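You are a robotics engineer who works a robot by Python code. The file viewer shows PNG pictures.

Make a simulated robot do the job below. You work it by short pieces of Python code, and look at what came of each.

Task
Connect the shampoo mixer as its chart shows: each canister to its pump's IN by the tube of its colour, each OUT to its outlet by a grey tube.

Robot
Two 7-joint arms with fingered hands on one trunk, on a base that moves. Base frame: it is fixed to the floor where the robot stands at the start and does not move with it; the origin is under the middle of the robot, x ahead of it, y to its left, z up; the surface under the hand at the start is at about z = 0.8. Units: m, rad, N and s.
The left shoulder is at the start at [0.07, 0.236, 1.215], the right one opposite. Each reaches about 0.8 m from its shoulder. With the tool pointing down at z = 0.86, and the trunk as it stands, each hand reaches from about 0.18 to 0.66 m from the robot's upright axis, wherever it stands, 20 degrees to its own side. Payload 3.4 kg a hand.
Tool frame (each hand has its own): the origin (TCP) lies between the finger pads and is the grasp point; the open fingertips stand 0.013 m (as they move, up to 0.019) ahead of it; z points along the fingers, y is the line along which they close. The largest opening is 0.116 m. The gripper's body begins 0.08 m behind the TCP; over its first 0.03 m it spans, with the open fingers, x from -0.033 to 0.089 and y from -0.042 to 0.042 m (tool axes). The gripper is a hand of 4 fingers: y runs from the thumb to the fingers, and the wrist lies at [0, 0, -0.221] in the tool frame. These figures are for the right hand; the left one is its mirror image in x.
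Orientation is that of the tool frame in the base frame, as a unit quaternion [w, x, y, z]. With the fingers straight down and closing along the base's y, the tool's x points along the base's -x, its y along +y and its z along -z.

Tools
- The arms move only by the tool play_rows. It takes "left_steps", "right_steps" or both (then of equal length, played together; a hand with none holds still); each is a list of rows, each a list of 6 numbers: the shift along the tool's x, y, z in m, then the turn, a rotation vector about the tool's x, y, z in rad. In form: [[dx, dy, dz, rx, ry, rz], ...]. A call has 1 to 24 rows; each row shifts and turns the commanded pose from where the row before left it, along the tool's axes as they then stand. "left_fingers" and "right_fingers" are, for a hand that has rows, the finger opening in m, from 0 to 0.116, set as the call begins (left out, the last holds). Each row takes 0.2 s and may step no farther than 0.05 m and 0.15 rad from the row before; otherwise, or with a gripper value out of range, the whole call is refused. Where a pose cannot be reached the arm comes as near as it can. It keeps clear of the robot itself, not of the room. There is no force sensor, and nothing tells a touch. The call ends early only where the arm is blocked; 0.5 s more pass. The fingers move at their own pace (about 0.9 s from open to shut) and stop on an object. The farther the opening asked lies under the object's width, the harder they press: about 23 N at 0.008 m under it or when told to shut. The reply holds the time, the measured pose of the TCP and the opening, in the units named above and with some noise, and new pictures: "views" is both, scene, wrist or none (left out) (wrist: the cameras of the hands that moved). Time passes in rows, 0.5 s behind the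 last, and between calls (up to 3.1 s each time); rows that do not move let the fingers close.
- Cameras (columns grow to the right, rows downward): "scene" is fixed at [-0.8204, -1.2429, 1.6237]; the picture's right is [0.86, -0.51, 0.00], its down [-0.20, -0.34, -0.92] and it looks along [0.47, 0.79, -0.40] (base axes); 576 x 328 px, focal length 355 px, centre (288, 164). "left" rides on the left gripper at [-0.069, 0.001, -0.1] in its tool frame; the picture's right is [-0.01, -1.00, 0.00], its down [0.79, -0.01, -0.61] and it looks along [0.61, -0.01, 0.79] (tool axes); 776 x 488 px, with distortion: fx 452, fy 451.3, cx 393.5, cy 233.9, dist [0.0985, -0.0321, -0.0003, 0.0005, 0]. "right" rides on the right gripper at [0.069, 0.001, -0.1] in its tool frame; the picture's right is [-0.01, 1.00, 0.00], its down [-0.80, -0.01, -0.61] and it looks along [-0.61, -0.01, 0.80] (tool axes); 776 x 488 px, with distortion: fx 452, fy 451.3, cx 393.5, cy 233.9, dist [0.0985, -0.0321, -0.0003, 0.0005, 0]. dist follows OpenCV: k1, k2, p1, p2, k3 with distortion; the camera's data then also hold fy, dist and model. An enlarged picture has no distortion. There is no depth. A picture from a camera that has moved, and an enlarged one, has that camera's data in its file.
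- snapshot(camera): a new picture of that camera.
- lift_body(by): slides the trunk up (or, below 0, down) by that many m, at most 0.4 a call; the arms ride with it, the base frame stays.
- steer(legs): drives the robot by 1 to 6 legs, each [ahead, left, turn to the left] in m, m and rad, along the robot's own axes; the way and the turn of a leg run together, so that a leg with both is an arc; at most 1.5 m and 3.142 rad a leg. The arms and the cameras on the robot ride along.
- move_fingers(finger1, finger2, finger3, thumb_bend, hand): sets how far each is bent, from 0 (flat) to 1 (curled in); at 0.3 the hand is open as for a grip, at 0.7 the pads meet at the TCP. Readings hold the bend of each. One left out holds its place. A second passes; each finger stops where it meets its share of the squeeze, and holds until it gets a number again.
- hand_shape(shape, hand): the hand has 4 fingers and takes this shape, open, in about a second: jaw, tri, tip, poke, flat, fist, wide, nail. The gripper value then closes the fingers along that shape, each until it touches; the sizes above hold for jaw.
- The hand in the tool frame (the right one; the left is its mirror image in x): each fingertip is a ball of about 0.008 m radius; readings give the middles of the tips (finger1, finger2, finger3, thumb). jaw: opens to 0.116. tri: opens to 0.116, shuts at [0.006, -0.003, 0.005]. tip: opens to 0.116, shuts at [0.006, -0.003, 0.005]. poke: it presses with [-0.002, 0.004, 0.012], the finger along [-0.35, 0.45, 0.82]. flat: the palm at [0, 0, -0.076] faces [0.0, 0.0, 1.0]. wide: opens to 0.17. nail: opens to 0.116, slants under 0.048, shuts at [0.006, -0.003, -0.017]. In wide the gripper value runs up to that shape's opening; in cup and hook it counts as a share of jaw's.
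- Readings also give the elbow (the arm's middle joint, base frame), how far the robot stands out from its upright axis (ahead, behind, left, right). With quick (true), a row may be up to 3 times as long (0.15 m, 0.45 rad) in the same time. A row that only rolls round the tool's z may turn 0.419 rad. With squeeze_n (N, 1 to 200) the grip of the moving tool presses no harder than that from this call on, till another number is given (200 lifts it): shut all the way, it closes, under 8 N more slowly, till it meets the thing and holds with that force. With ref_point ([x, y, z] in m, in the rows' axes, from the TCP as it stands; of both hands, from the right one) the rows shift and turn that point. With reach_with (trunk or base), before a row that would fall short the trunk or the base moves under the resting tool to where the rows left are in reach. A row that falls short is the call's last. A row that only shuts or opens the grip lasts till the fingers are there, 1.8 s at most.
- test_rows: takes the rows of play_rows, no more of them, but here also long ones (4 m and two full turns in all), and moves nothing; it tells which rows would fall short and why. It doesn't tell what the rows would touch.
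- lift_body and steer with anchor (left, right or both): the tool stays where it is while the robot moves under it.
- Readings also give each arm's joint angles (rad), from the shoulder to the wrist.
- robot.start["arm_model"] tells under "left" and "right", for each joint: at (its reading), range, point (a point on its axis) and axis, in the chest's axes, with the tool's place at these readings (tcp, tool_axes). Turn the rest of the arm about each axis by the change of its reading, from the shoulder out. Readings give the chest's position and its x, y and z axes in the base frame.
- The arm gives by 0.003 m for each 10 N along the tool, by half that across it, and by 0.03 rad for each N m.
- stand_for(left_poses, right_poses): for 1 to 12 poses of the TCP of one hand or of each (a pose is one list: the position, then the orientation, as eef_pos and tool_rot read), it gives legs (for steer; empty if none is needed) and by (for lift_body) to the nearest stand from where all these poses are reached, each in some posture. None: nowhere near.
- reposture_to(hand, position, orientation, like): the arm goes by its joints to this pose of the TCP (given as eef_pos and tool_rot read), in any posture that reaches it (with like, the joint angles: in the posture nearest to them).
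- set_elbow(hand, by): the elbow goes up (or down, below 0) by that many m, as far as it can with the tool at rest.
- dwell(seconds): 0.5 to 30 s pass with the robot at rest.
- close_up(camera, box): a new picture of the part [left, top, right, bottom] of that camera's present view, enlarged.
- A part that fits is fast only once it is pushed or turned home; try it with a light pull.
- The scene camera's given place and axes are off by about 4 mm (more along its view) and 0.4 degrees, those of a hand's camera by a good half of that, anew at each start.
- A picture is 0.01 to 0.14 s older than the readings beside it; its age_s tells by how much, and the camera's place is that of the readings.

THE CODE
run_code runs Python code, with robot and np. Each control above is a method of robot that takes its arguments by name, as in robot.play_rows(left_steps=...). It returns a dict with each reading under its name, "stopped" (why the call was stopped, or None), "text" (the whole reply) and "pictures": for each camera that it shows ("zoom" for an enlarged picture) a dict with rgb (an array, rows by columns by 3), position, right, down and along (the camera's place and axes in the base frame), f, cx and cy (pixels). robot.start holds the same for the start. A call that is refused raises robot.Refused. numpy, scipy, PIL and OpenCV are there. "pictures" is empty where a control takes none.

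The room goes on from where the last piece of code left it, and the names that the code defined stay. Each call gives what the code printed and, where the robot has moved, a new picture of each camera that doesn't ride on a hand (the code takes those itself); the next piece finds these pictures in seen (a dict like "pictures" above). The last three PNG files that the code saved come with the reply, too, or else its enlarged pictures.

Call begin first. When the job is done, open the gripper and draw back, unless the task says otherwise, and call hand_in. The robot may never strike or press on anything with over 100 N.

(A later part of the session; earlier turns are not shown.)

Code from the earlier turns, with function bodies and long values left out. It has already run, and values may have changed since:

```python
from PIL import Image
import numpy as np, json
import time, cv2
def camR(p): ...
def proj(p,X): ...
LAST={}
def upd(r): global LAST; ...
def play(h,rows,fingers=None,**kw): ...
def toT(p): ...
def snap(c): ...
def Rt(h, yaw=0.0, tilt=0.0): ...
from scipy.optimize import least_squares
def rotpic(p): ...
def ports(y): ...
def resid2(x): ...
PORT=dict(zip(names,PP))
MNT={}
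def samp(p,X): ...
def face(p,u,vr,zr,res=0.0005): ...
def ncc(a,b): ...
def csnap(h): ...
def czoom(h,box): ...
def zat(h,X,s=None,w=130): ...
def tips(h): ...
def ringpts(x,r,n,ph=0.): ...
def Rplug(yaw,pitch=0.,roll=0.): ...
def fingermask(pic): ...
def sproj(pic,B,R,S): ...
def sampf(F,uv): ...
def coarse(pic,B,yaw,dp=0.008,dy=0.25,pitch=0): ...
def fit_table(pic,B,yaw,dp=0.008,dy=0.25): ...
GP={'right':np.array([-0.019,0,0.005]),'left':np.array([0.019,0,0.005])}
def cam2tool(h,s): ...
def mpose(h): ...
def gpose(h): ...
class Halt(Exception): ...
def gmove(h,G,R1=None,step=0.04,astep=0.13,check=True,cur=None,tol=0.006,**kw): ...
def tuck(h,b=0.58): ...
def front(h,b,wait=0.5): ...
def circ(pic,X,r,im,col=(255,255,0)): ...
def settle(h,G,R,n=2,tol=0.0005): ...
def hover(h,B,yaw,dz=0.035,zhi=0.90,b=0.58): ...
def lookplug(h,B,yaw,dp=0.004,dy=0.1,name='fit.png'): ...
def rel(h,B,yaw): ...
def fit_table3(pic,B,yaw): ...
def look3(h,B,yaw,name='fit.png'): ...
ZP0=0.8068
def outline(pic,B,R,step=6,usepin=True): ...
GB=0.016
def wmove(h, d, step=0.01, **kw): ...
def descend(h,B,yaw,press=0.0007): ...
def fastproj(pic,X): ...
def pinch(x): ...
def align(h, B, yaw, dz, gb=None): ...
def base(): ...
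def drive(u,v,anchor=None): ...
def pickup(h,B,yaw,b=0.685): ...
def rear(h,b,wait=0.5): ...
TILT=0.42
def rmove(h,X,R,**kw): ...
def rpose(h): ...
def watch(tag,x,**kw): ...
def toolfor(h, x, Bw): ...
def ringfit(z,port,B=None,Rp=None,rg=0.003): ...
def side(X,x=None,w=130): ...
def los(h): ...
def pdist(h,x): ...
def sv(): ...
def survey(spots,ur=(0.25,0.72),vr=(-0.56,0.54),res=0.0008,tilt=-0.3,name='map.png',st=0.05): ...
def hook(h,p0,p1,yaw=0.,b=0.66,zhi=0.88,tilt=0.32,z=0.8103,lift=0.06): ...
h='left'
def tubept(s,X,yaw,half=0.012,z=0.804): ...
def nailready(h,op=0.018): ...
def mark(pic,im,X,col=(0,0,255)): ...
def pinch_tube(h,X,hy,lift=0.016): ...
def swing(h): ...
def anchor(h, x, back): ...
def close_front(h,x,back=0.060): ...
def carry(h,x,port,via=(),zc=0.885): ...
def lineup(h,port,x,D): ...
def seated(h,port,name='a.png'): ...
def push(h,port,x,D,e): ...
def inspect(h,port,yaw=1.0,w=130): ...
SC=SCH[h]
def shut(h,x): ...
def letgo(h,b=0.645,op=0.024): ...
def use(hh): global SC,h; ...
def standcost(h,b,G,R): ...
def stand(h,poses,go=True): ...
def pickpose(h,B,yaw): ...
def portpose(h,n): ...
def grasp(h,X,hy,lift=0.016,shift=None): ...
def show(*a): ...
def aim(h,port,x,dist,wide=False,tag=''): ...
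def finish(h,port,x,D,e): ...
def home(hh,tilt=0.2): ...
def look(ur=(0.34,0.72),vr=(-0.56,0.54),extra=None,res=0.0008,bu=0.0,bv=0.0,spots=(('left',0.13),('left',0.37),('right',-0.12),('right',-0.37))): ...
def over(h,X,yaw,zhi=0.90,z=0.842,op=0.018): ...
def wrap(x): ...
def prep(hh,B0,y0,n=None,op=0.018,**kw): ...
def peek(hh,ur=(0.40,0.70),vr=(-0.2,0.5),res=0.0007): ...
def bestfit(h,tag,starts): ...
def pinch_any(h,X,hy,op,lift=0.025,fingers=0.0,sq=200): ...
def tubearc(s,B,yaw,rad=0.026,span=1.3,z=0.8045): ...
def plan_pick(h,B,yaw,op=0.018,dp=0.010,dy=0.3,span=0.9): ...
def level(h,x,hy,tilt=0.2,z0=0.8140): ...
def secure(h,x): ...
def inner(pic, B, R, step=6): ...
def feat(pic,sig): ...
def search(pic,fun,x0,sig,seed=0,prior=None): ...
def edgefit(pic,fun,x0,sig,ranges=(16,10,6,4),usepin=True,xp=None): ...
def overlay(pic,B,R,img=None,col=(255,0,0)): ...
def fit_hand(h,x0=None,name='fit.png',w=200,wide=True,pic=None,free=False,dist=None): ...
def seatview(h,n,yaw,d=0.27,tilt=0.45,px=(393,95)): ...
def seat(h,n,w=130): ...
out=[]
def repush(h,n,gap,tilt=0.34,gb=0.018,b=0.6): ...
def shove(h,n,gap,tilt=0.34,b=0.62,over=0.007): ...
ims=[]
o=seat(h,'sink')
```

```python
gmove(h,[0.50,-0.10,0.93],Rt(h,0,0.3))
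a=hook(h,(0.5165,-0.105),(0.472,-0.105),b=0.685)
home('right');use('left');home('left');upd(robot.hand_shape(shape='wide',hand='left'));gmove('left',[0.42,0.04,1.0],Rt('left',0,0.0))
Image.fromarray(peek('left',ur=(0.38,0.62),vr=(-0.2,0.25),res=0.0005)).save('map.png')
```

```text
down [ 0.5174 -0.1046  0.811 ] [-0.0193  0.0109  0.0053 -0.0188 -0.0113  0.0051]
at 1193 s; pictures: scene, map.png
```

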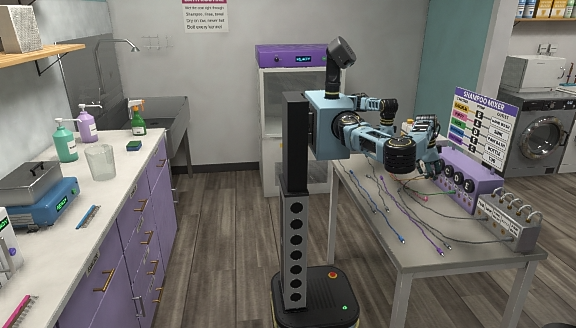

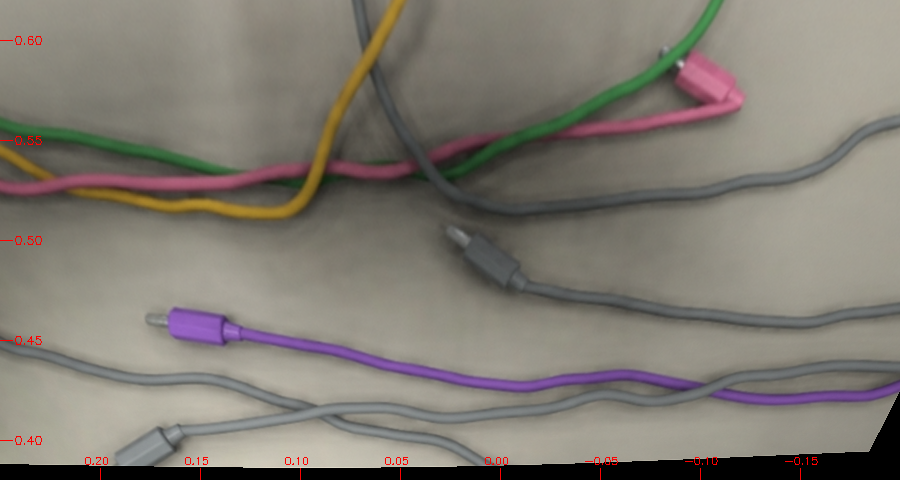

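```python
def plan_pick(h,B,yaw,op=0.018,dp=0.010,dy=0.3,span=0.9,rad=0.027):
    B=np.array([B[0],B[1],ZP0]);over(h,B-0.06*Rplug(yaw)[:,0],yaw,op=op)
    s=csnap(h);z=zat(h,B-0.012*Rplug(yaw)[:,0],s,w=220);B,Rp,x,q=fit_table(z,B,yaw,dp,dy);yaw=x[2];a=Rplug(yaw)[:,0]
    X,an,sc=tubearc(s,B,yaw,rad=rad,span=span);d=B-GB*a-X;hy=np.arctan2(d[1],d[0]);hy=yaw+(hy-yaw+np.pi)%(2*np.pi)-np.pi
    if abs(an-yaw)>0.25: hy=0.25*hy+0.75*an
    print('plug',B,round(yaw,3),np.round(q,2),'tube dir',round(an,3),round(sc,3),'hand yaw',round(hy,3))
    im=s['rgb'].copy();mark(s,im,X,(255,0,0));show(im,overlay(z,B,Rp)[40:440,190:590])
    return B,yaw,X,hy
B,yaw,X,hy=prep('right',[0.497,0.014],0.85,'Dout',rad=0.029);print(LAST['right_joint angles'],X)
```

```text
stand [0.005 0.06  0.06 ] now 0.372
[ 0.0649  0.0645 -0.0067]
plug [0.4965 0.0159 0.8068] 0.928 [224.     0.44   0.94] tube dir 1.448 0.081 hand yaw 1.398
[1.372, 0.785, -1.976, 2.072, 0.859, -0.836, -0.859] [ 0.4725 -0.0401  0.8045]
at 1205 s; pictures: scene, fit.png
```

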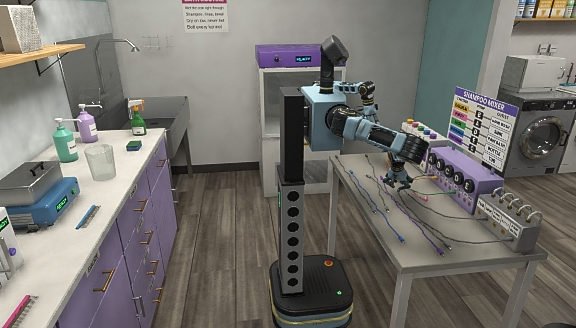

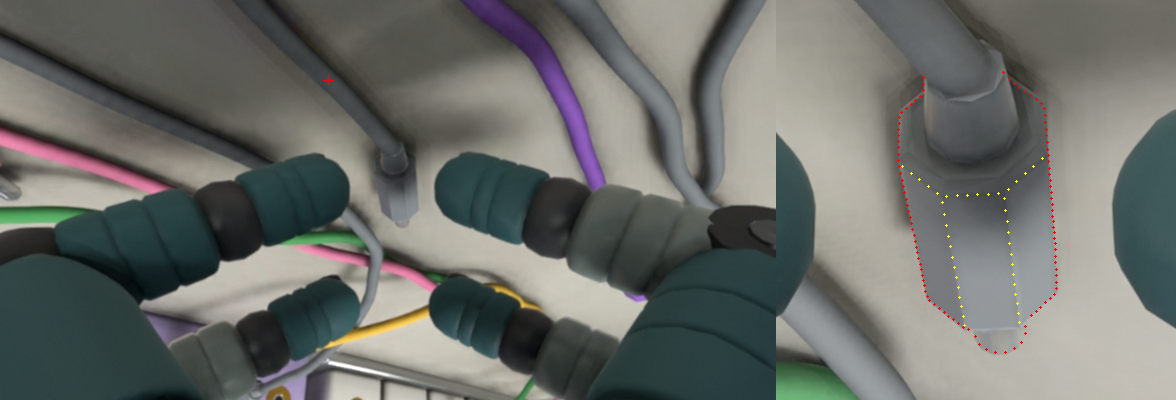

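```python
def grasp(h,X,hy,lift=0.016,shift=None):
    pinch_tube(h,X,hy,lift)
    if shift is not None: wmove(h,shift,0.008)
    swing(h)
    return bestfit(h,'hang',[[0.016,0,-0.002,0,-0.1,0],[0.013,0,-0.011,0,-0.42,0],[0.014,-0.009,-0.007,-0.2,-0.25,0],[0.014,0.009,-0.007,0.2,-0.25,0]])
def joint(x): return x[:3]-0.034*Rplug(*x[3:6])[:,0]
def level(h,x,hy,tilt=0.22,z0=0.8135):
    n=Rplug(hy)[:,1];g=gpose(h)[0];yj=joint(x)[1]
    gmove(h,np.r_[(g+np.clip(x[3],-0.5,0.5)*0.032*n)[:2],z0],Rt(h,hy,tilt),step=0.004,astep=0.05)
    front(h,0.58,0.6)
    x=bestfit(h,'tilted',[[0.015,yj,-0.002,0.0,-0.16,x[5]],[0.015,yj+0.034*x[3],-0.002,x[3],-0.12,0]])
    if pinch(x)[2]<-0.0013 or x[4]<-0.16:
        g=gpose(h)[0];wmove(h,[0,0,np.clip(0.8108-g[2],-0.003,-0.001)],0.002)
        x=bestfit(h,'low',[np.r_[x[0],x[1],x[2]+0.002,x[3],x[4]+0.06,x[5]]])
    print('joint',np.round(joint(x)*1000,1));return x
ims=[];x=grasp(h,X,hy,shift=-0.035*Rplug(hy)[:,0]);print('joint',joint(x));x=level(h,x,hy);show(snap(h)['rgb'],*ims[-2:])
```

```text
down [0.3 0.2 4.5] [ 0.017  -0.0182 -0.0167 -0.0174]
rear gap 14.6 front gap 11.0 [ 0.4731 -0.0412  0.8224]
front [-0.0192  0.044   0.0039 -0.0184 -0.044   0.0035]
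hang [15.6 -6.9 -8.9] [-0.07  -0.413  0.028] axis at pinch [-5.8 -2. ] [100.     0.02   1.  ] Gz 0.8177
joint [-0.0154 -0.0047  0.0048]
tilted [17.  -6.4 -1.9] [-0.066 -0.212  0.025] axis at pinch [-5.3  1.8] [181.     0.06   1.  ] Gz 0.8138
low [17.6 -6.4  0.9] [-0.061 -0.118  0.008] axis at pinch [-5.3  3. ] [199.     0.06   0.98] Gz 0.8101
joint [-16.1  -4.3   4.9]
at 1220 s; pictures: scene, fit.png
```

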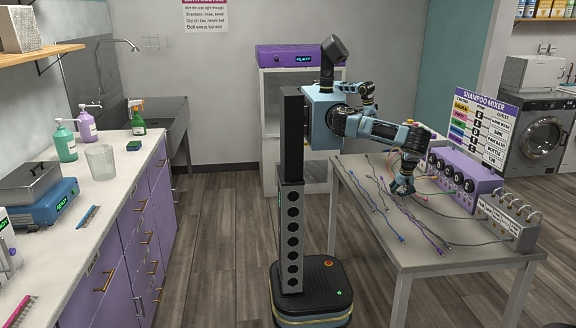

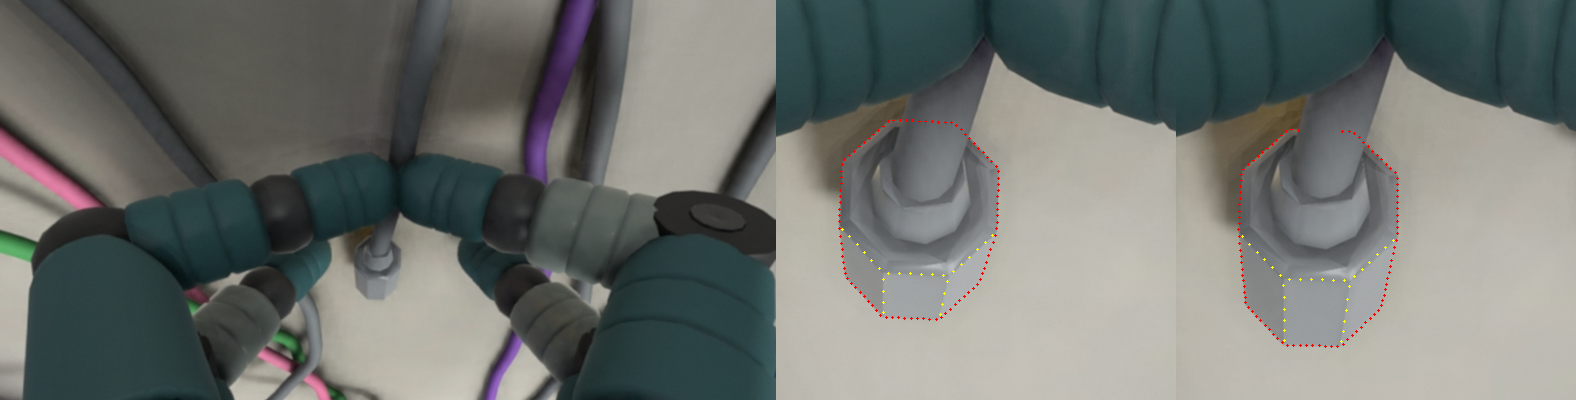

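```python
ims=[];g=gpose(h)[0];gmove(h,np.r_[g[:2],0.8112],Rt(h,hy,0.36),astep=0.05)
x=bestfit(h,'fwd',[x]);print(joint(x));show(*ims)
```

```text
fwd [17.2 -6.2 -3.5] [-0.055 -0.245  0.001] axis at pinch [-5.2  0.8] [153.     0.06   0.99] Gz 0.811
[-0.0157 -0.0044  0.0048]
at 1221 s; pictures: scene, fit.png
```

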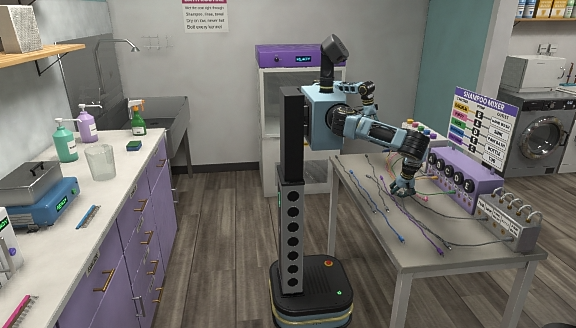

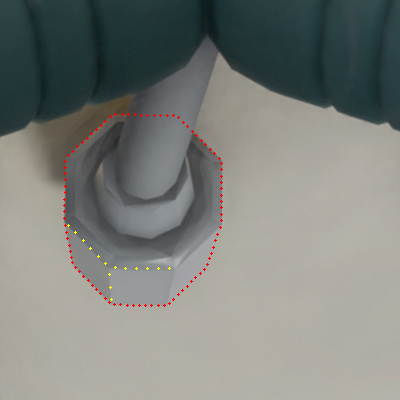

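```python
ims=[];g=gpose(h)[0];gmove(h,np.r_[g[:2],0.8118],Rt(h,hy,0.30),astep=0.05)
x=shut(h,np.r_[x[:3],0,x[4]+0.05,x[5]])
g=gpose(h)[0];gmove(h,np.r_[g[:2],0.8108],Rt(h,hy,0.16),astep=0.04);x=watch('pivot',np.r_[x[:4],x[4]+0.08,x[5]])
wmove(h,[0,0,0.02],0.007);x1=wrap(watch('lift',x));D=(pdist(h,x)+pdist(h,x1))/2;x=x1;show(*ims)
```

```text
shut 1225.2 B [17.9  1.2 -2.8] ypr [ 0.113 -0.216  0.085] axis at pinch [-0.8  1.2] [128.     0.42   0.98] [ 0.0124  0.0056 -0.0135  0.0052]
rear gap 14.6
pivot 1226.5 B [18.3  1.1  1.1] ypr [ 0.127 -0.005  0.029] axis at pinch [-1.2  1.2] [161.     0.03   0.97] [ 0.0124  0.0056 -0.0135  0.0052]
lift 1227.5 B [19.4  0.9 -3. ] ypr [ 0.143 -0.146  0.048] axis at pinch [-1.9 -0.2] [150.     0.52   0.95] [ 0.0124  0.0056 -0.0135  0.0052]
at 1228 s; pictures: scene, fit.png
```

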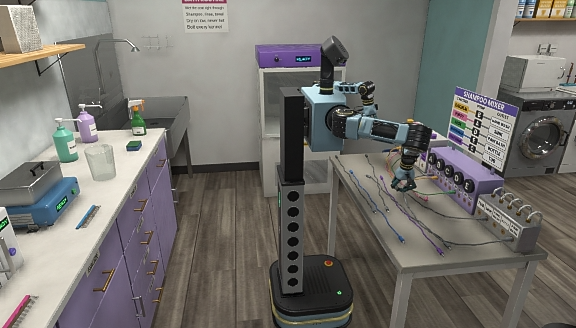

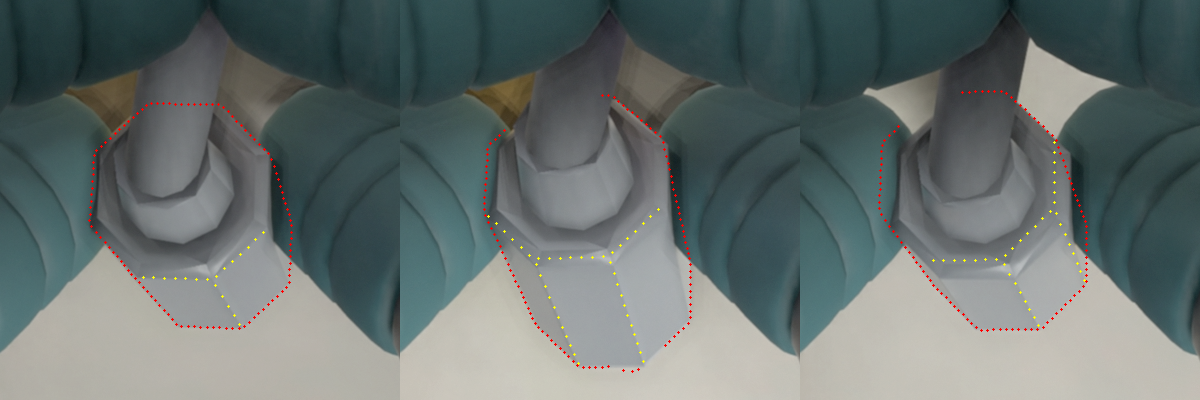

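```python
def rearmask(h,z,p,R):
    m=np.zeros(z['rgb'].shape[:2],np.uint8);T=tips(h)
    for k,sy in ((0,1),(3,-1)):
        for t in np.linspace(0,1,8):
            X=p+R@(T[k]+t*np.array([0,sy*0.022,-0.013]));q=proj(z,X)[0];r=0.0088*z['f']/np.dot(X-z['position'],z['along'])
            cv2.circle(m,(int(q[0]),int(q[1])),int(r)+5,1,-1)
    return m>0
def masks(pic):
    if '_fm' not in pic: pic['_fm']=fingermask(pic).astype(np.float32)
    return pic['_fm'],(pic['_rear'].astype(np.float32) if '_rear' in pic else pic['_fm'])
def msamp(pic,S,Q,ax):
    fm,rm=masks(pic);re=(S[:,0]<=-0.0235*SC)
    re=re[:,None] if ax==0 else re[None,:]
    return np.where(re,sampf(rm,Q),sampf(fm,Q))
def search(pic,fun,x0,sig,seed=0,prior=None):
    pic['_R']=camR(pic);F=feat(pic,2.0);rg=np.random.default_rng(seed)
    Lm=np.log(cv2.GaussianBlur(pic['rgb'].astype(np.float32).mean(2),(0,0),1.5)+8)
    mu=np.array(x0,float);C=np.diag(np.array(sig,float)**2);prior=np.array(sig)*2.0 if prior is None else prior
    for it in range(9):
        B,R=fun(mu);S1=outline(pic,B,R,6,False);S2=inner(pic,B,R,9);S=np.vstack([S1,S2]);_,n=sproj(pic,B,R,S);k1=len(S1)
        Xs=rg.multivariate_normal(mu,C,700 if it<3 else 300);Xs[0]=mu
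        BR=[fun(x) for x in Xs];W=np.array([b+S[:,:3]@r.T for b,r in BR]);Q=fastproj(pic,W);d=[7,6,5,4,3,3,3,2,2][it]
        Qa,Qb=Q+d*n,Q-d*n
        g=np.linalg.norm(sampf(F,Qa)-sampf(F,Qb),axis=2);m=np.maximum(msamp(pic,S,Qa,1),msamp(pic,S,Qb,1))
        v=np.sqrt(np.minimum(g,0.12))
        if len(S2): v[:,k1:]=0.6*np.sqrt(np.minimum(np.abs(sampf(Lm,Qa[:,k1:])-sampf(Lm,Qb[:,k1:])),0.15))
        sc=(v*(1-m)+0.12*m).mean(1)-0.004*(((Xs-x0)/prior)**2).sum(1)
        k=np.argsort(-sc)[:30 if it<3 else 20];mu=Xs[k].mean(0);C=np.cov(Xs[k].T)*1.3+np.diag((np.array(sig)*0.03)**2)
    return mu,sc[k[0]]
def edgefit(pic,fun,x0,sig,ranges=(16,10,6,4),usepin=True,xp=None):
    x=np.array(x0,float);xp=x.copy() if xp is None else np.array(xp,float);sig=np.array(sig,float);F=feat(pic,1.5)
    for rg in ranges:
        B,R=fun(x);S=np.vstack([outline(pic,B,R,4,usepin),inner(pic,B,R,5)]);uv,n=sproj(pic,B,R,S)
        ts=np.arange(-rg-1,rg+1.01,0.5);Q=uv[:,None]+ts[None,:,None]*n[:,None]
        V=sampf(F,Q);g=np.linalg.norm(V[:,4:]-V[:,:-4],axis=2);tt=ts[2:-2]
        bad=msamp(pic,S,Q,0)[:,2:-2]>0.1;g[bad]=0
        j=(g*np.exp(-0.5*(tt/rg)**2)).argmax(1);gm=g[np.arange(len(j)),j];H,W=F.shape[:2];inn=S[:,6]==3
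        ok=(gm>np.where(inn,0.006,0.010))&~bad[:,len(tt)//2]&(uv[:,0]>2)&(uv[:,0]<W-2)&(uv[:,1]>2)&(uv[:,1]<H-2)
        E=(uv+tt[j][:,None]*n)[ok];S=S[ok];n=n[ok];w=np.minimum(gm[ok]/np.where(inn[ok],0.025,0.035),np.where(inn[ok],0.6,1))
        def rs(x):
            B,R=fun(x);d=((proj(pic,B+S[:,:3]@R.T)-E)*n).sum(1);c=max(1.5,rg/3)
            return np.r_[w*np.sign(d)*c*np.sqrt(np.log1p((d/c)**2))/3,(x-xp)/sig]
        x=least_squares(rs,x,x_scale=sig).x
    B,R=fun(x);d=((proj(pic,B+S[:,:3]@R.T)-E)*n).sum(1)
    return x,(len(d),float(np.median(np.abs(d))),float((np.abs(d)<2.5).mean()))
_fit_hand=fit_hand
def fit_hand(h,x0=None,name='fit.png',w=200,wide=True,pic=None,free=False,dist=None):
    s=csnap(h);p,R=cam2tool(h,s);G=p+R@GP[h];Fr=R@Rt(h,0,TILT).T
    z=pic or zat(h,G+Fr@np.array([0.002,0,0]),s,w=w);z['_rear']=rearmask(h,z,p,R)
    return _fit_hand(h,x0,name,w,wide,z,free,dist)
ims=[];xa=watch('a',x);xb=watch('b',np.array([0.0179,0.0012,-0.0028,0.113,-0.2,0.085]));show(*ims)
```

```text
a 1227.5 B [19.1  0.8 -3. ] ypr [ 0.091 -0.203  0.055] axis at pinch [-0.9  1. ] [160.     0.52   0.98] [ 0.0124  0.0056 -0.0135  0.0052]
b 1227.5 B [18.7  0.8 -2.8] ypr [ 0.091 -0.206  0.054] axis at pinch [-0.9  1.1] [160.     0.48   0.99] [ 0.0124  0.0056 -0.0135  0.0052]
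at 1228 s; pictures: fit.png
```

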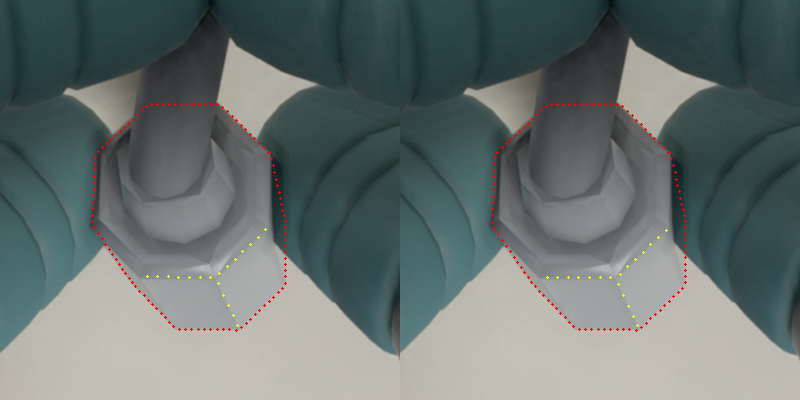

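```python
ims=[];x=xb.copy();D=pdist(h,x)-0.0006;port=PORT['Dout']
carry(h,x,port,[([0.53,-0.08,0.885],0.9),([0.59,-0.15,0.885],0.3)],zc=0.875)
x,e=lineup(h,port,x,D);show(snap(h)['rgb'],ims[0],ims[-1])
```

```text
far | tip -17.7 -1.2 -1.1 | ring -1.2 1.3 n 62 | B 18.1 0.3 -2.9 0.07 -0.22 0.03 | fit 143 0.55 0.99
mid | tip -9.1 0.6 0.9 | ring -0.7 1.2 n 60 | B 18.2 0.4 -2.5 0.07 -0.21 0.02 | fit 148 0.66 0.88
near | tip -5.3 -0.6 -0.5 | ring -0.5 0.3 n 59 | B 18.2 0.3 -2.7 0.07 -0.21 0.02 | fit 141 0.55 0.99
near | tip -4.6 0.2 0.2 | ring -0.9 0.8 n 60 | B 18.2 0.4 -2.5 0.07 -0.21 0.02 | fit 146 0.90 0.87
at 1239 s; pictures: scene, fit.png
```

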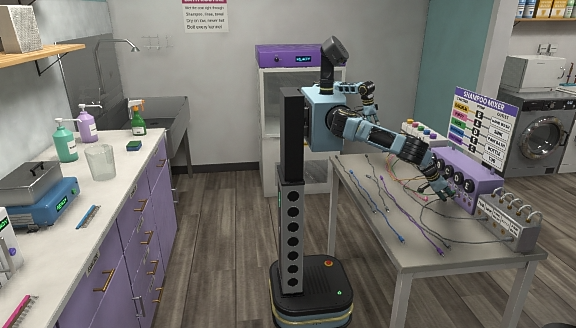

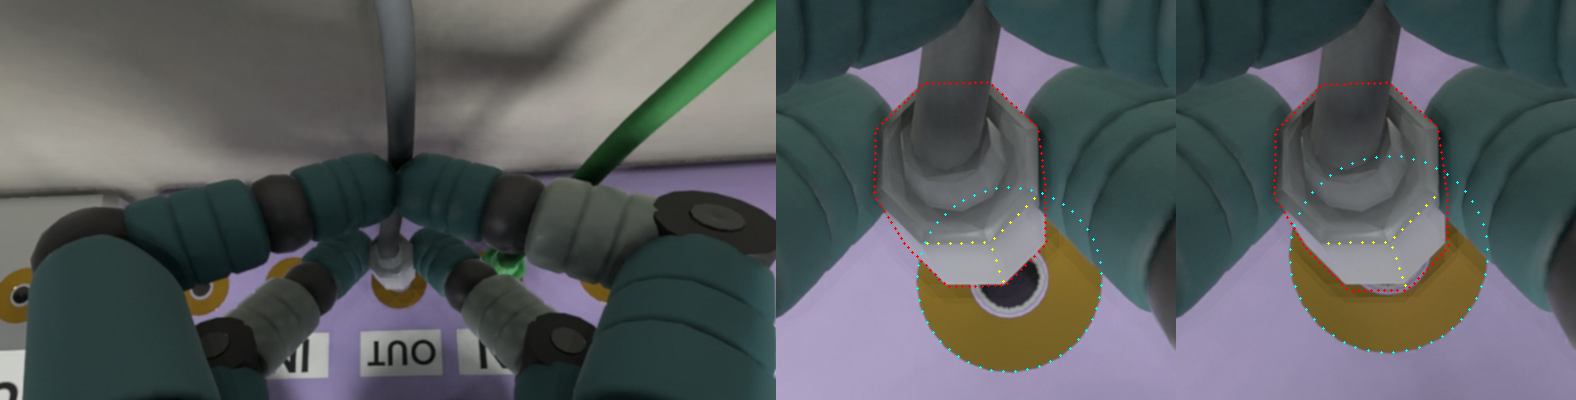

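```python
def seat(h,n,w=130):
    port=PORT[n];z=zat(h,port+[-0.012,0,0],w=w)
    c,qq=ringfit(z,port,port,np.eye(3));c=port if c is None else c
    best=None;fun=lambda y:(c+np.array([y[0],y[1],y[2]]),Rplug(y[3],y[4],y[5]))
    for g0,r0 in ((0,-0.26),(0,0),(0,0.26),(-0.004,-0.2),(-0.004,0.2)):
        y,sc=search(z,fun,np.array([g0,0,0,0,0,r0]),[.0015,.0001,.0001,.01,.01,.12])
        if best is None or sc>best[1]: best=(y,sc)
    y,q=edgefit(z,fun,best[0],[.003,.0001,.0001,.02,.02,.2],(5,4,3),usepin=False,xp=np.r_[best[0][0],0,0,0,0,best[0][5]])
    print(n,'face offset mm %.1f'%(y[0]*1000),'ring n',qq[0],np.round((c-port)[1:]*1000,1),np.round(q,2))
    return z['rgb'][60:420,208:568],y[0]
def check(h,n):
    sh=base()[1]+(0.236 if h=='left' else -0.236);yw=0.9 if PORT[n][1]>sh else -0.9
    nailready(h,0.03);seatview(h,n,yw);return seat(h,n)
def finish(h,n,x,D,e):
    port=PORT[n];x,ok=push(h,port,x,D,e)
    if not ok: show(*ims[-4:]);raise Halt('not in')
    letgo(h);wmove(h,[-0.04,0,0.03],0.02);im,off=check(h,n);out=[im]
    if off<-0.0015:
        shove(h,n,-off);im,off=check(h,n);out.append(im)
    return np.hstack(out)
ims=[];z=finish(h,'Dout',x,D,e);P=look(extra=z)
```

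```text
in 4 | tip 3.3 -0.0 0.5 | ring -0.2 0.6 n 57 | B 18.3 0.1 -2.3 0.06 -0.19 0.02 | fit 143 0.54 0.99
in 9 | tip 7.9 0.0 0.6 | ring -0.6 -0.2 n 51 | B 18.1 -0.0 -2.7 0.06 -0.21 0.02 | fit 140 0.60 0.99
in 15 | tip 9.4 0.1 0.8 | ring 0.5 0.4 n 48 | B 18.0 0.1 -2.9 0.08 -0.21 0.03 | fit 144 0.50 0.86
in 19 | tip 12.8 -0.3 0.3 | ring 0.3 1.2 n 47 | B 18.1 -0.2 -2.9 0.07 -0.24 -0.00 | fit 138 0.57 0.93
in 22 | tip 16.4 -1.1 0.8 | ring -0.6 1.5 n 48 | B 18.5 -0.7 -1.6 0.03 -0.18 -0.02 | fit 168 0.90 0.92
pull | tip 11.9 -0.6 1.4 | ring -0.4 0.3 n 51 | B 18.7 -0.1 -1.2 0.05 -0.18 -0.03 | fit 164 1.17 0.85
home | tip 16.6 -0.6 1.1 | ring -0.4 1.8 n 51 | B 18.8 -0.4 -0.7 0.06 -0.15 0.01 | fit 160 0.96 0.81
open 0 [ 0.0205 -0.0167  0.0203 -0.0171 -0.0194 -0.0173 -0.0198 -0.0162]
Dout face offset mm -3.2 ring n 77 [ 0.3 -0.4] [356.     0.58   0.88]
over [32.8  0.4 -1.4] [-0.007  0.097  0.039] axis at pinch [ 0.6 -4.6] [193.     0.5    0.98] Gz 0.8507
 move [-0.6  0.3 -5.3]
over [32.4  0.7  3.7] [-0.006  0.096  0.037] axis at pinch [0.9 0.6] [194.     0.5    0.98] Gz 0.8447
 move [-0.5  0.6 -0. ]
[-0.0195  0.0094  0.004  -0.0194 -0.0104  0.0042]
 advanced 4.0 G to face 35.4 [-0.0195  0.0094  0.004  -0.0194 -0.0104  0.0042]
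 advanced 8.2 G to face 31.1 [-0.0185  0.0089  0.0037 -0.0194 -0.0104  0.0042]
 advanced 8.8 G to face 30.5 [-0.0185  0.0089  0.0037 -0.0194 -0.0104  0.0042]
Dout face offset mm 0.2 ring n 74 [ 2.2 -1.9] [354.     1.03   0.88]
at 1299 s; pictures: scene, a.png, map.png
```

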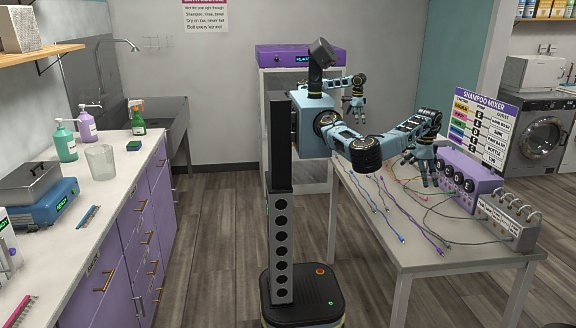

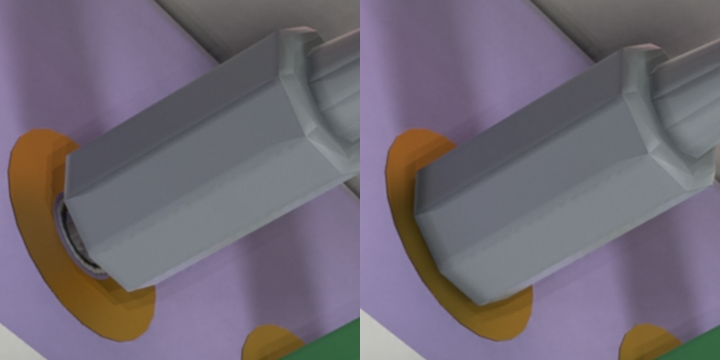

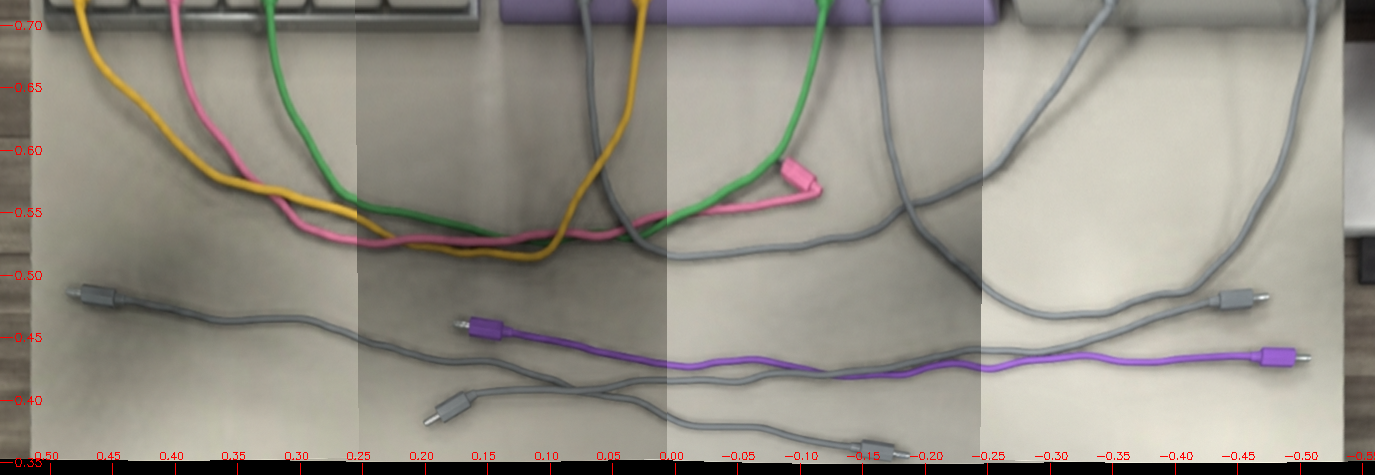

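```python
P=look()
```

```text
at 1309 s; pictures: scene, map.png
```

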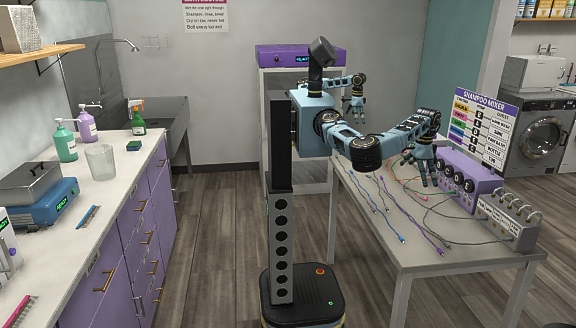

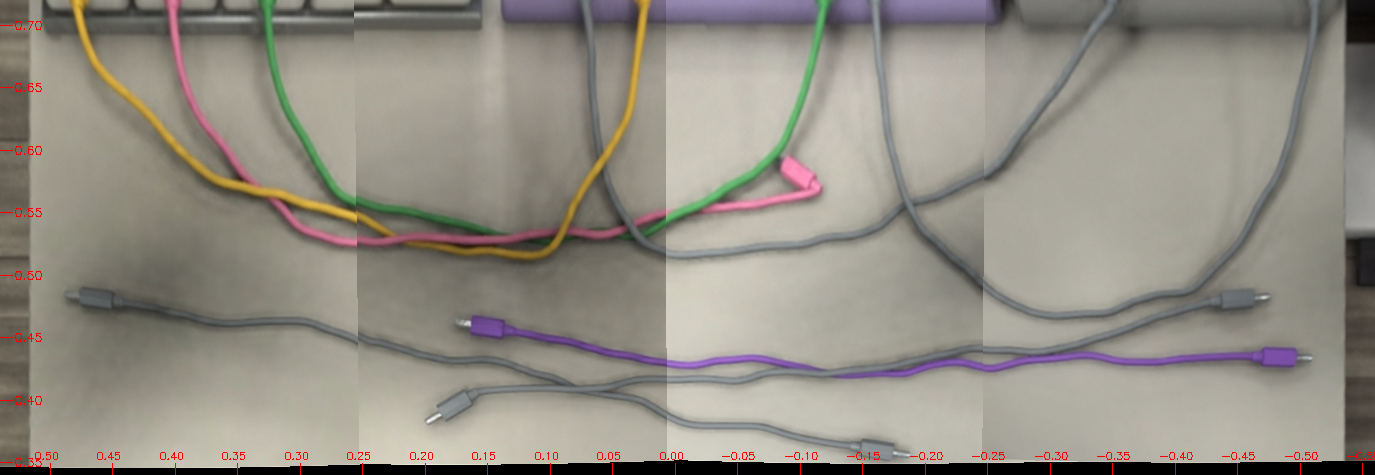

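```python
B,yaw,X,hy=prep('left',np.array([0.385,0.187]),2.15,'Bout',op=0.012,rad=0.029)
```

```text
stand [ 0.007  0.02  -0.14 ] now 0.96
[ 0.0257 -0.1389 -0.0007]
plug [0.3907 0.1875 0.8068] 2.113 [195.     0.54   0.96] tube dir 1.553 0.06 hand yaw 1.606
at 1324 s; pictures: scene, fit.png
```

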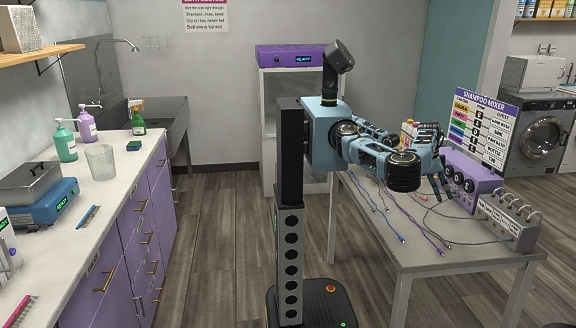

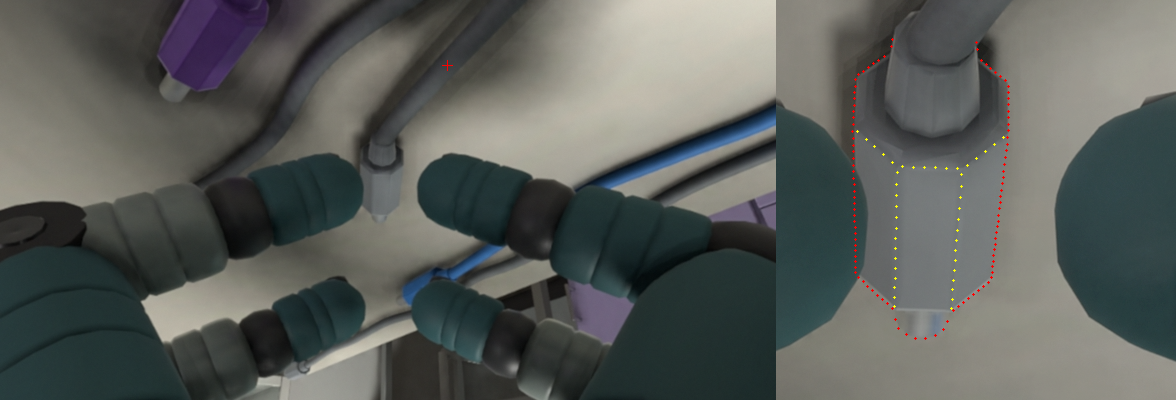

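```python
ims=[];x=grasp(h,X,hy,shift=-0.03*Rplug(hy)[:,0])
show(snap(h)['rgb'],ims[-1])
```

```text
down [1.8 0.9 5. ] [ 0.0131 -0.0188 -0.0132 -0.0171]
rear gap 17.0 front gap 11.2 [0.4068 0.1307 0.8228]
front [ 0.0188  0.0443  0.0039  0.0188 -0.0436  0.0047]
hang [15.7  8.9 -9.6] [ 0.182 -0.364 -0.162] axis at pinch [ 6.  -3.5] [108.     0.04   1.  ] Gz 0.8169
at 1335 s; pictures: scene, fit.png
```

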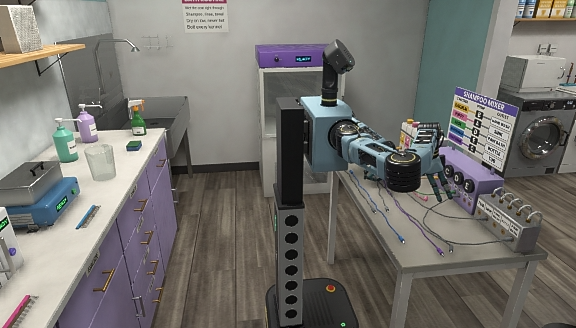

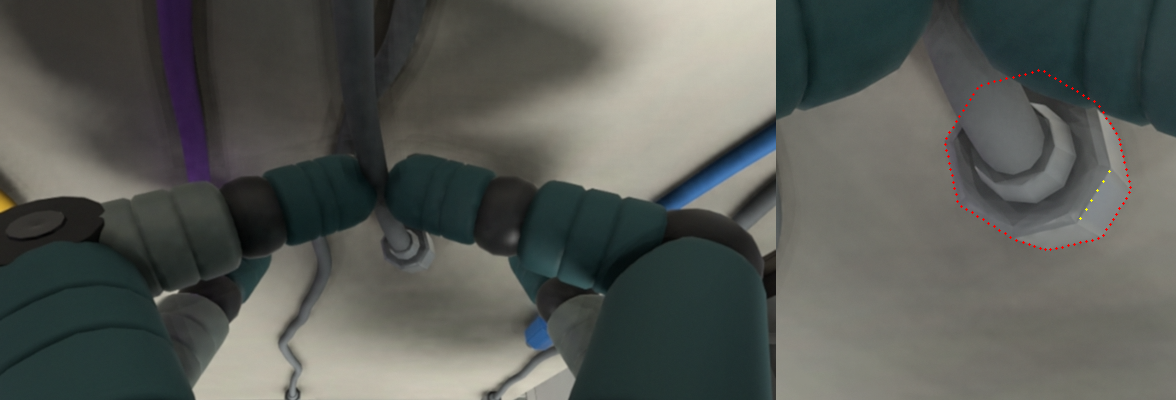

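```python
x=level(h,x,hy)
show(snap(h)['rgb'],ims[-1])
```

```text
tilted [18.2  5.7 -3.2] [ 0.079 -0.163  0.344] axis at pinch [ 4.3 -0.2] [153.     0.03   0.99] Gz 0.814
low [18.7  5.4 -1.8] [ 0.065 -0.122  0.267] axis at pinch [4.2 0.5] [159.    0.1   1. ] Gz 0.8127
joint [-15.    3.2   2.4]
at 1338 s; pictures: scene, fit.png
```

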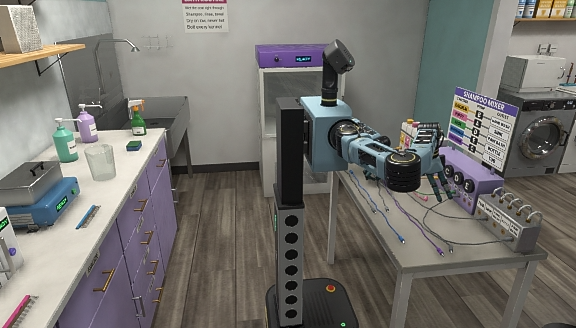

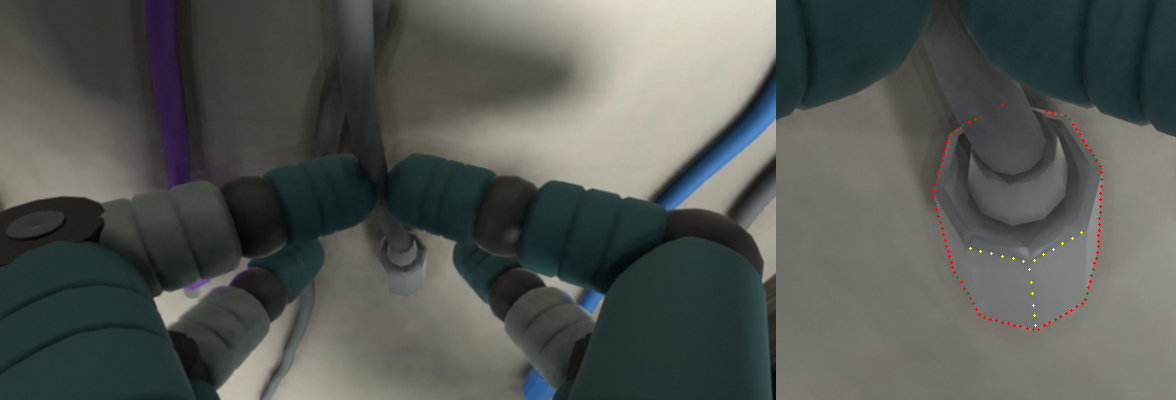

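```python
x,D=secure(h,x)
print(x,D)
show(snap(h)['rgb'],ims[-2],ims[-1])
```

```text
shut 1342.6 B [18.1 -9.5 -2.1] ypr [-0.085 -0.179  0.146] axis at pinch [-8.   1.2] [205.     0.02   0.96] [ 0.0205  0.0053 -0.0045  0.0032]
rear gap 16.5
lift 1343.8 B [18.7 -8.6 -2.4] ypr [-0.082 -0.178  0.141] axis at pinch [-7.1  1. ] [203.     0.48   0.97] [ 0.0196  0.0057 -0.0058  0.0029]
[ 0.0187 -0.0086 -0.0024 -0.082  -0.1784  0.1405] 0.14416111758097866
at 1344 s; pictures: scene, fit.png
```

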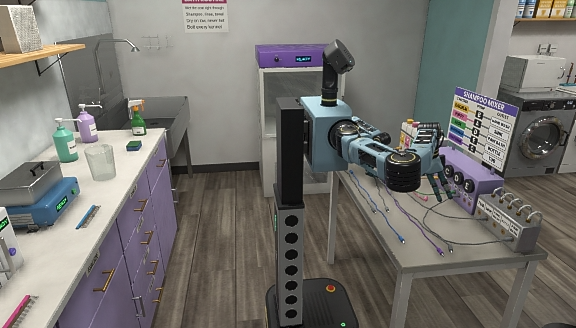

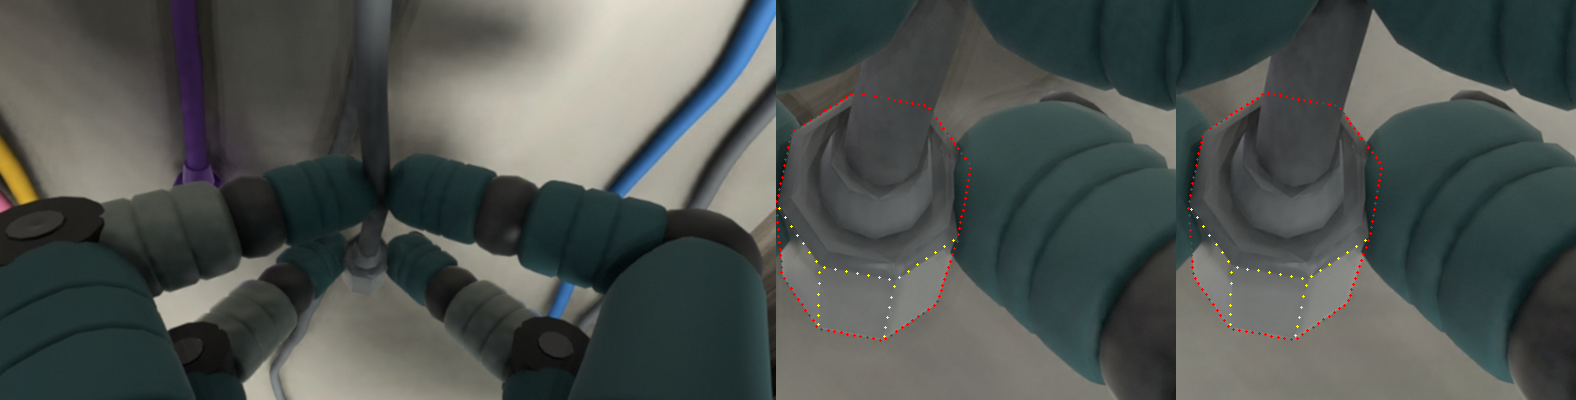

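```python
n='Bout';port=PORT[n];carry(h,x,port,[([0.45,0.08,0.89],1.0),([0.56,0.02,0.89],0.3)],zc=0.875)
ims=[];x,e=lineup(h,port,x,D);show(snap(h)['rgb'],ims[0],ims[-1])
```

```text
far | tip -16.4 0.9 1.0 | ring 0.1 -0.9 n 70 | B 18.5 -8.2 -2.1 -0.07 -0.17 0.13 | fit 186 0.48 0.95
mid | tip -9.0 0.6 -0.4 | ring 0.4 -1.0 n 72 | B 18.5 -8.2 -2.0 -0.07 -0.17 0.12 | fit 188 0.52 0.91
near | tip -5.9 -0.2 0.3 | ring -0.6 -1.0 n 65 | B 18.6 -8.1 -2.0 -0.06 -0.16 0.11 | fit 193 0.54 0.89
at 1355 s; pictures: scene, fit.png
```

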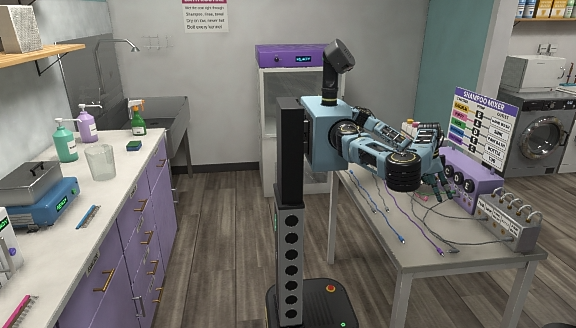

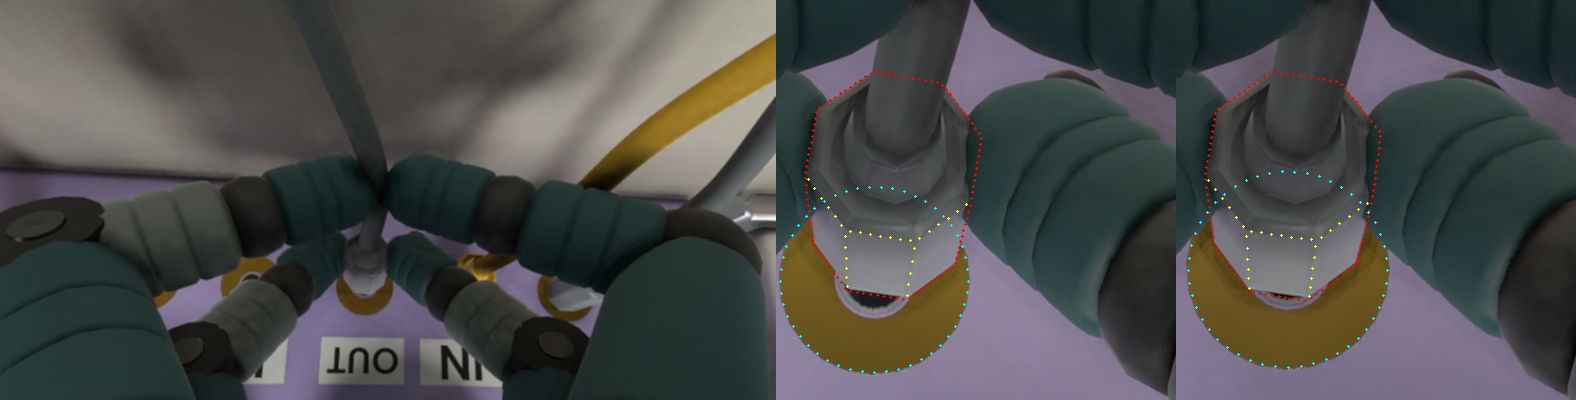

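```python
ims=[]; z=finish(h,n,x,D,e); show(ims[2],ims[4],z)
```

```text
in 4 | tip 3.7 0.0 0.7 | ring 0.6 0.1 n 55 | B 18.6 -8.0 -1.8 -0.06 -0.15 0.12 | fit 188 0.48 0.94
in 9 | tip 7.2 0.1 0.7 | ring 0.2 -0.9 n 51 | B 18.5 -8.0 -2.0 -0.06 -0.16 0.12 | fit 189 0.49 0.93
in 15 | tip 13.8 0.2 0.4 | ring 1.3 -0.2 n 46 | B 18.5 -7.8 -2.1 -0.05 -0.16 0.12 | fit 193 0.59 0.90
in 19 | tip 14.2 0.1 0.4 | ring -0.5 -1.4 n 45 | B 18.5 -7.8 -2.1 -0.05 -0.15 0.11 | fit 190 0.55 0.94
in 22 | tip 16.2 0.1 0.2 | ring -0.8 -0.4 n 45 | B 18.4 -7.8 -2.1 -0.06 -0.14 0.11 | fit 190 1.23 0.76
pull | tip 14.7 0.1 0.3 | ring -0.8 0.4 n 46 | B 18.5 -8.2 -2.0 -0.07 -0.16 0.11 | fit 193 0.50 0.93
home | tip 15.1 0.1 0.3 | ring 1.2 0.3 n 45 | B 18.4 -7.8 -2.2 -0.06 -0.15 0.11 | fit 192 1.32 0.89
open 0 [ 0.0205 -0.0188  0.0203 -0.0177 -0.0195 -0.0172 -0.0202 -0.0165]
Bout face offset mm 0.2 ring n 76 [-0.4 -1.2] [283.     0.5    0.98]
at 1373 s; pictures: scene, fit.png
```

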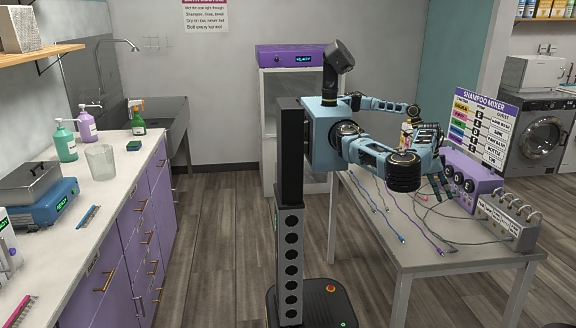

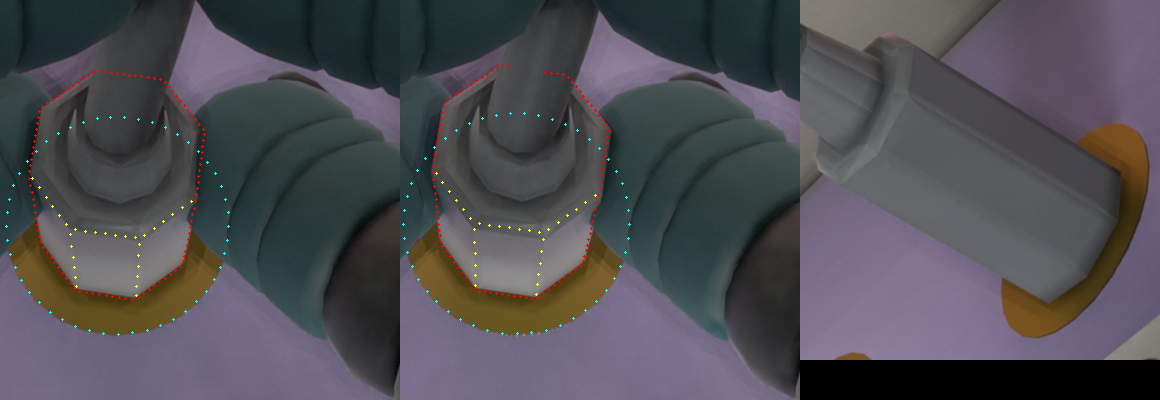

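```python
P=look()
```

```text
at 1387 s; pictures: scene, map.png
```

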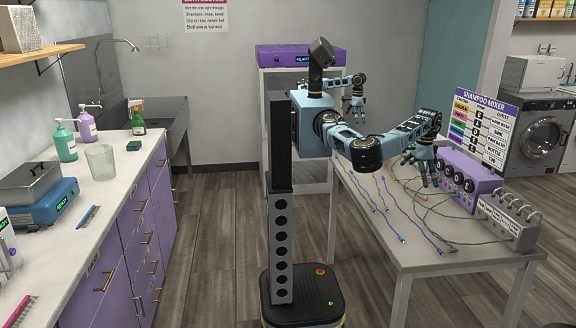

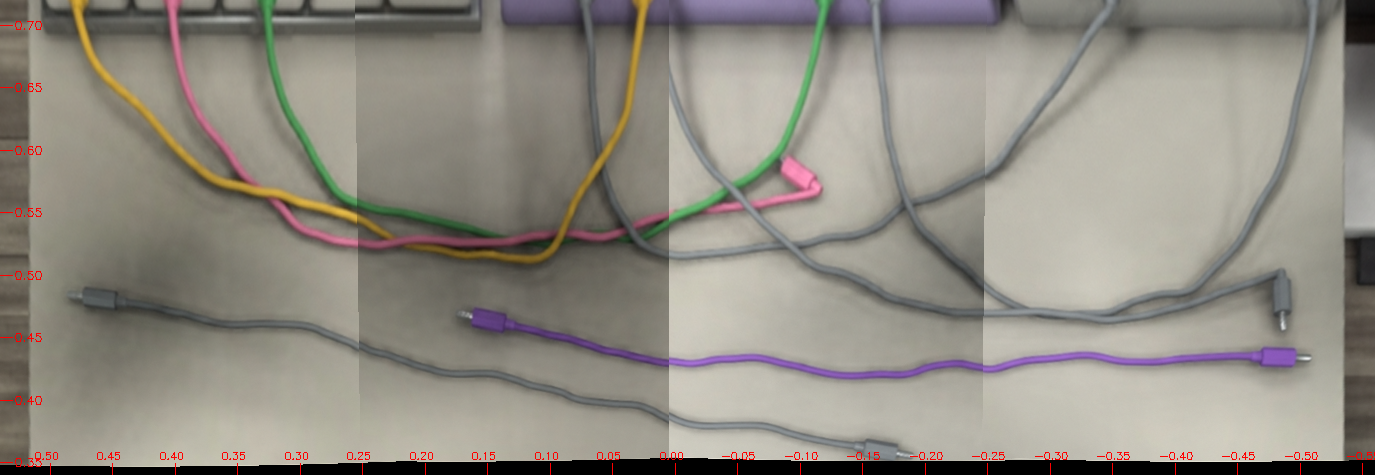

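```python
def prep2(hh,B0,y0,t0,n=None,op=0.018,rad=0.029):
    use(hh)
    for k in ('left','right'): home(k)
    B0=np.array([B0[0],B0[1],ZP0]);J=B0-0.034*Rplug(y0)[:,0];Bv=J+0.034*Rplug(t0)[:,0]
    stand(hh,[pickpose(hh,Bv,t0)]+([portpose(hh,n)] if n else []))
    gmove(hh,[min(Bv[0],0.55),Bv[1]-0.05*np.sin(t0),0.97],Rt(hh,t0/2,0.35))
    over(hh,J-0.012*Rplug(t0)[:,0],t0,op=op+0.012,z=0.85)
    s=csnap(hh);z=zat(hh,B0-0.018*Rplug(y0)[:,0],s,w=260);B,Rp,x,q=fit_table(z,B0,y0,0.010,0.3);yaw=x[2]
    J=B-0.034*Rplug(yaw)[:,0];X,an,sc=tubearc(s,J+0.034*Rplug(t0)[:,0],t0,rad=rad,span=0.4)
    print('plug',B,round(yaw,3),np.round(q,2),'joint',J,'tube dir',round(an,3),round(sc,3),X)
    im=s['rgb'].copy();mark(s,im,X,(255,0,0));mark(s,im,J,(0,255,0));show(im,overlay(z,B,Rp)[40:440,190:590])
    nailready(hh,op)
    return B,yaw,X,an
B,yaw,X,hy=prep2('right',np.array([0.470,-0.486]),-3.12,-1.27,'handwash',op=0.014)
```

```text
stand [0.002 0.04  0.   ] now 0.201
[ 0.0403 -0.0022 -0.0047]
plug [ 0.469  -0.4863  0.8068] -3.106 [304.     0.46   0.96] joint [ 0.503  -0.4851  0.8068] tube dir -1.97 0.0 [ 0.5142 -0.4584  0.8045]
at 1401 s; pictures: scene, fit.png
```

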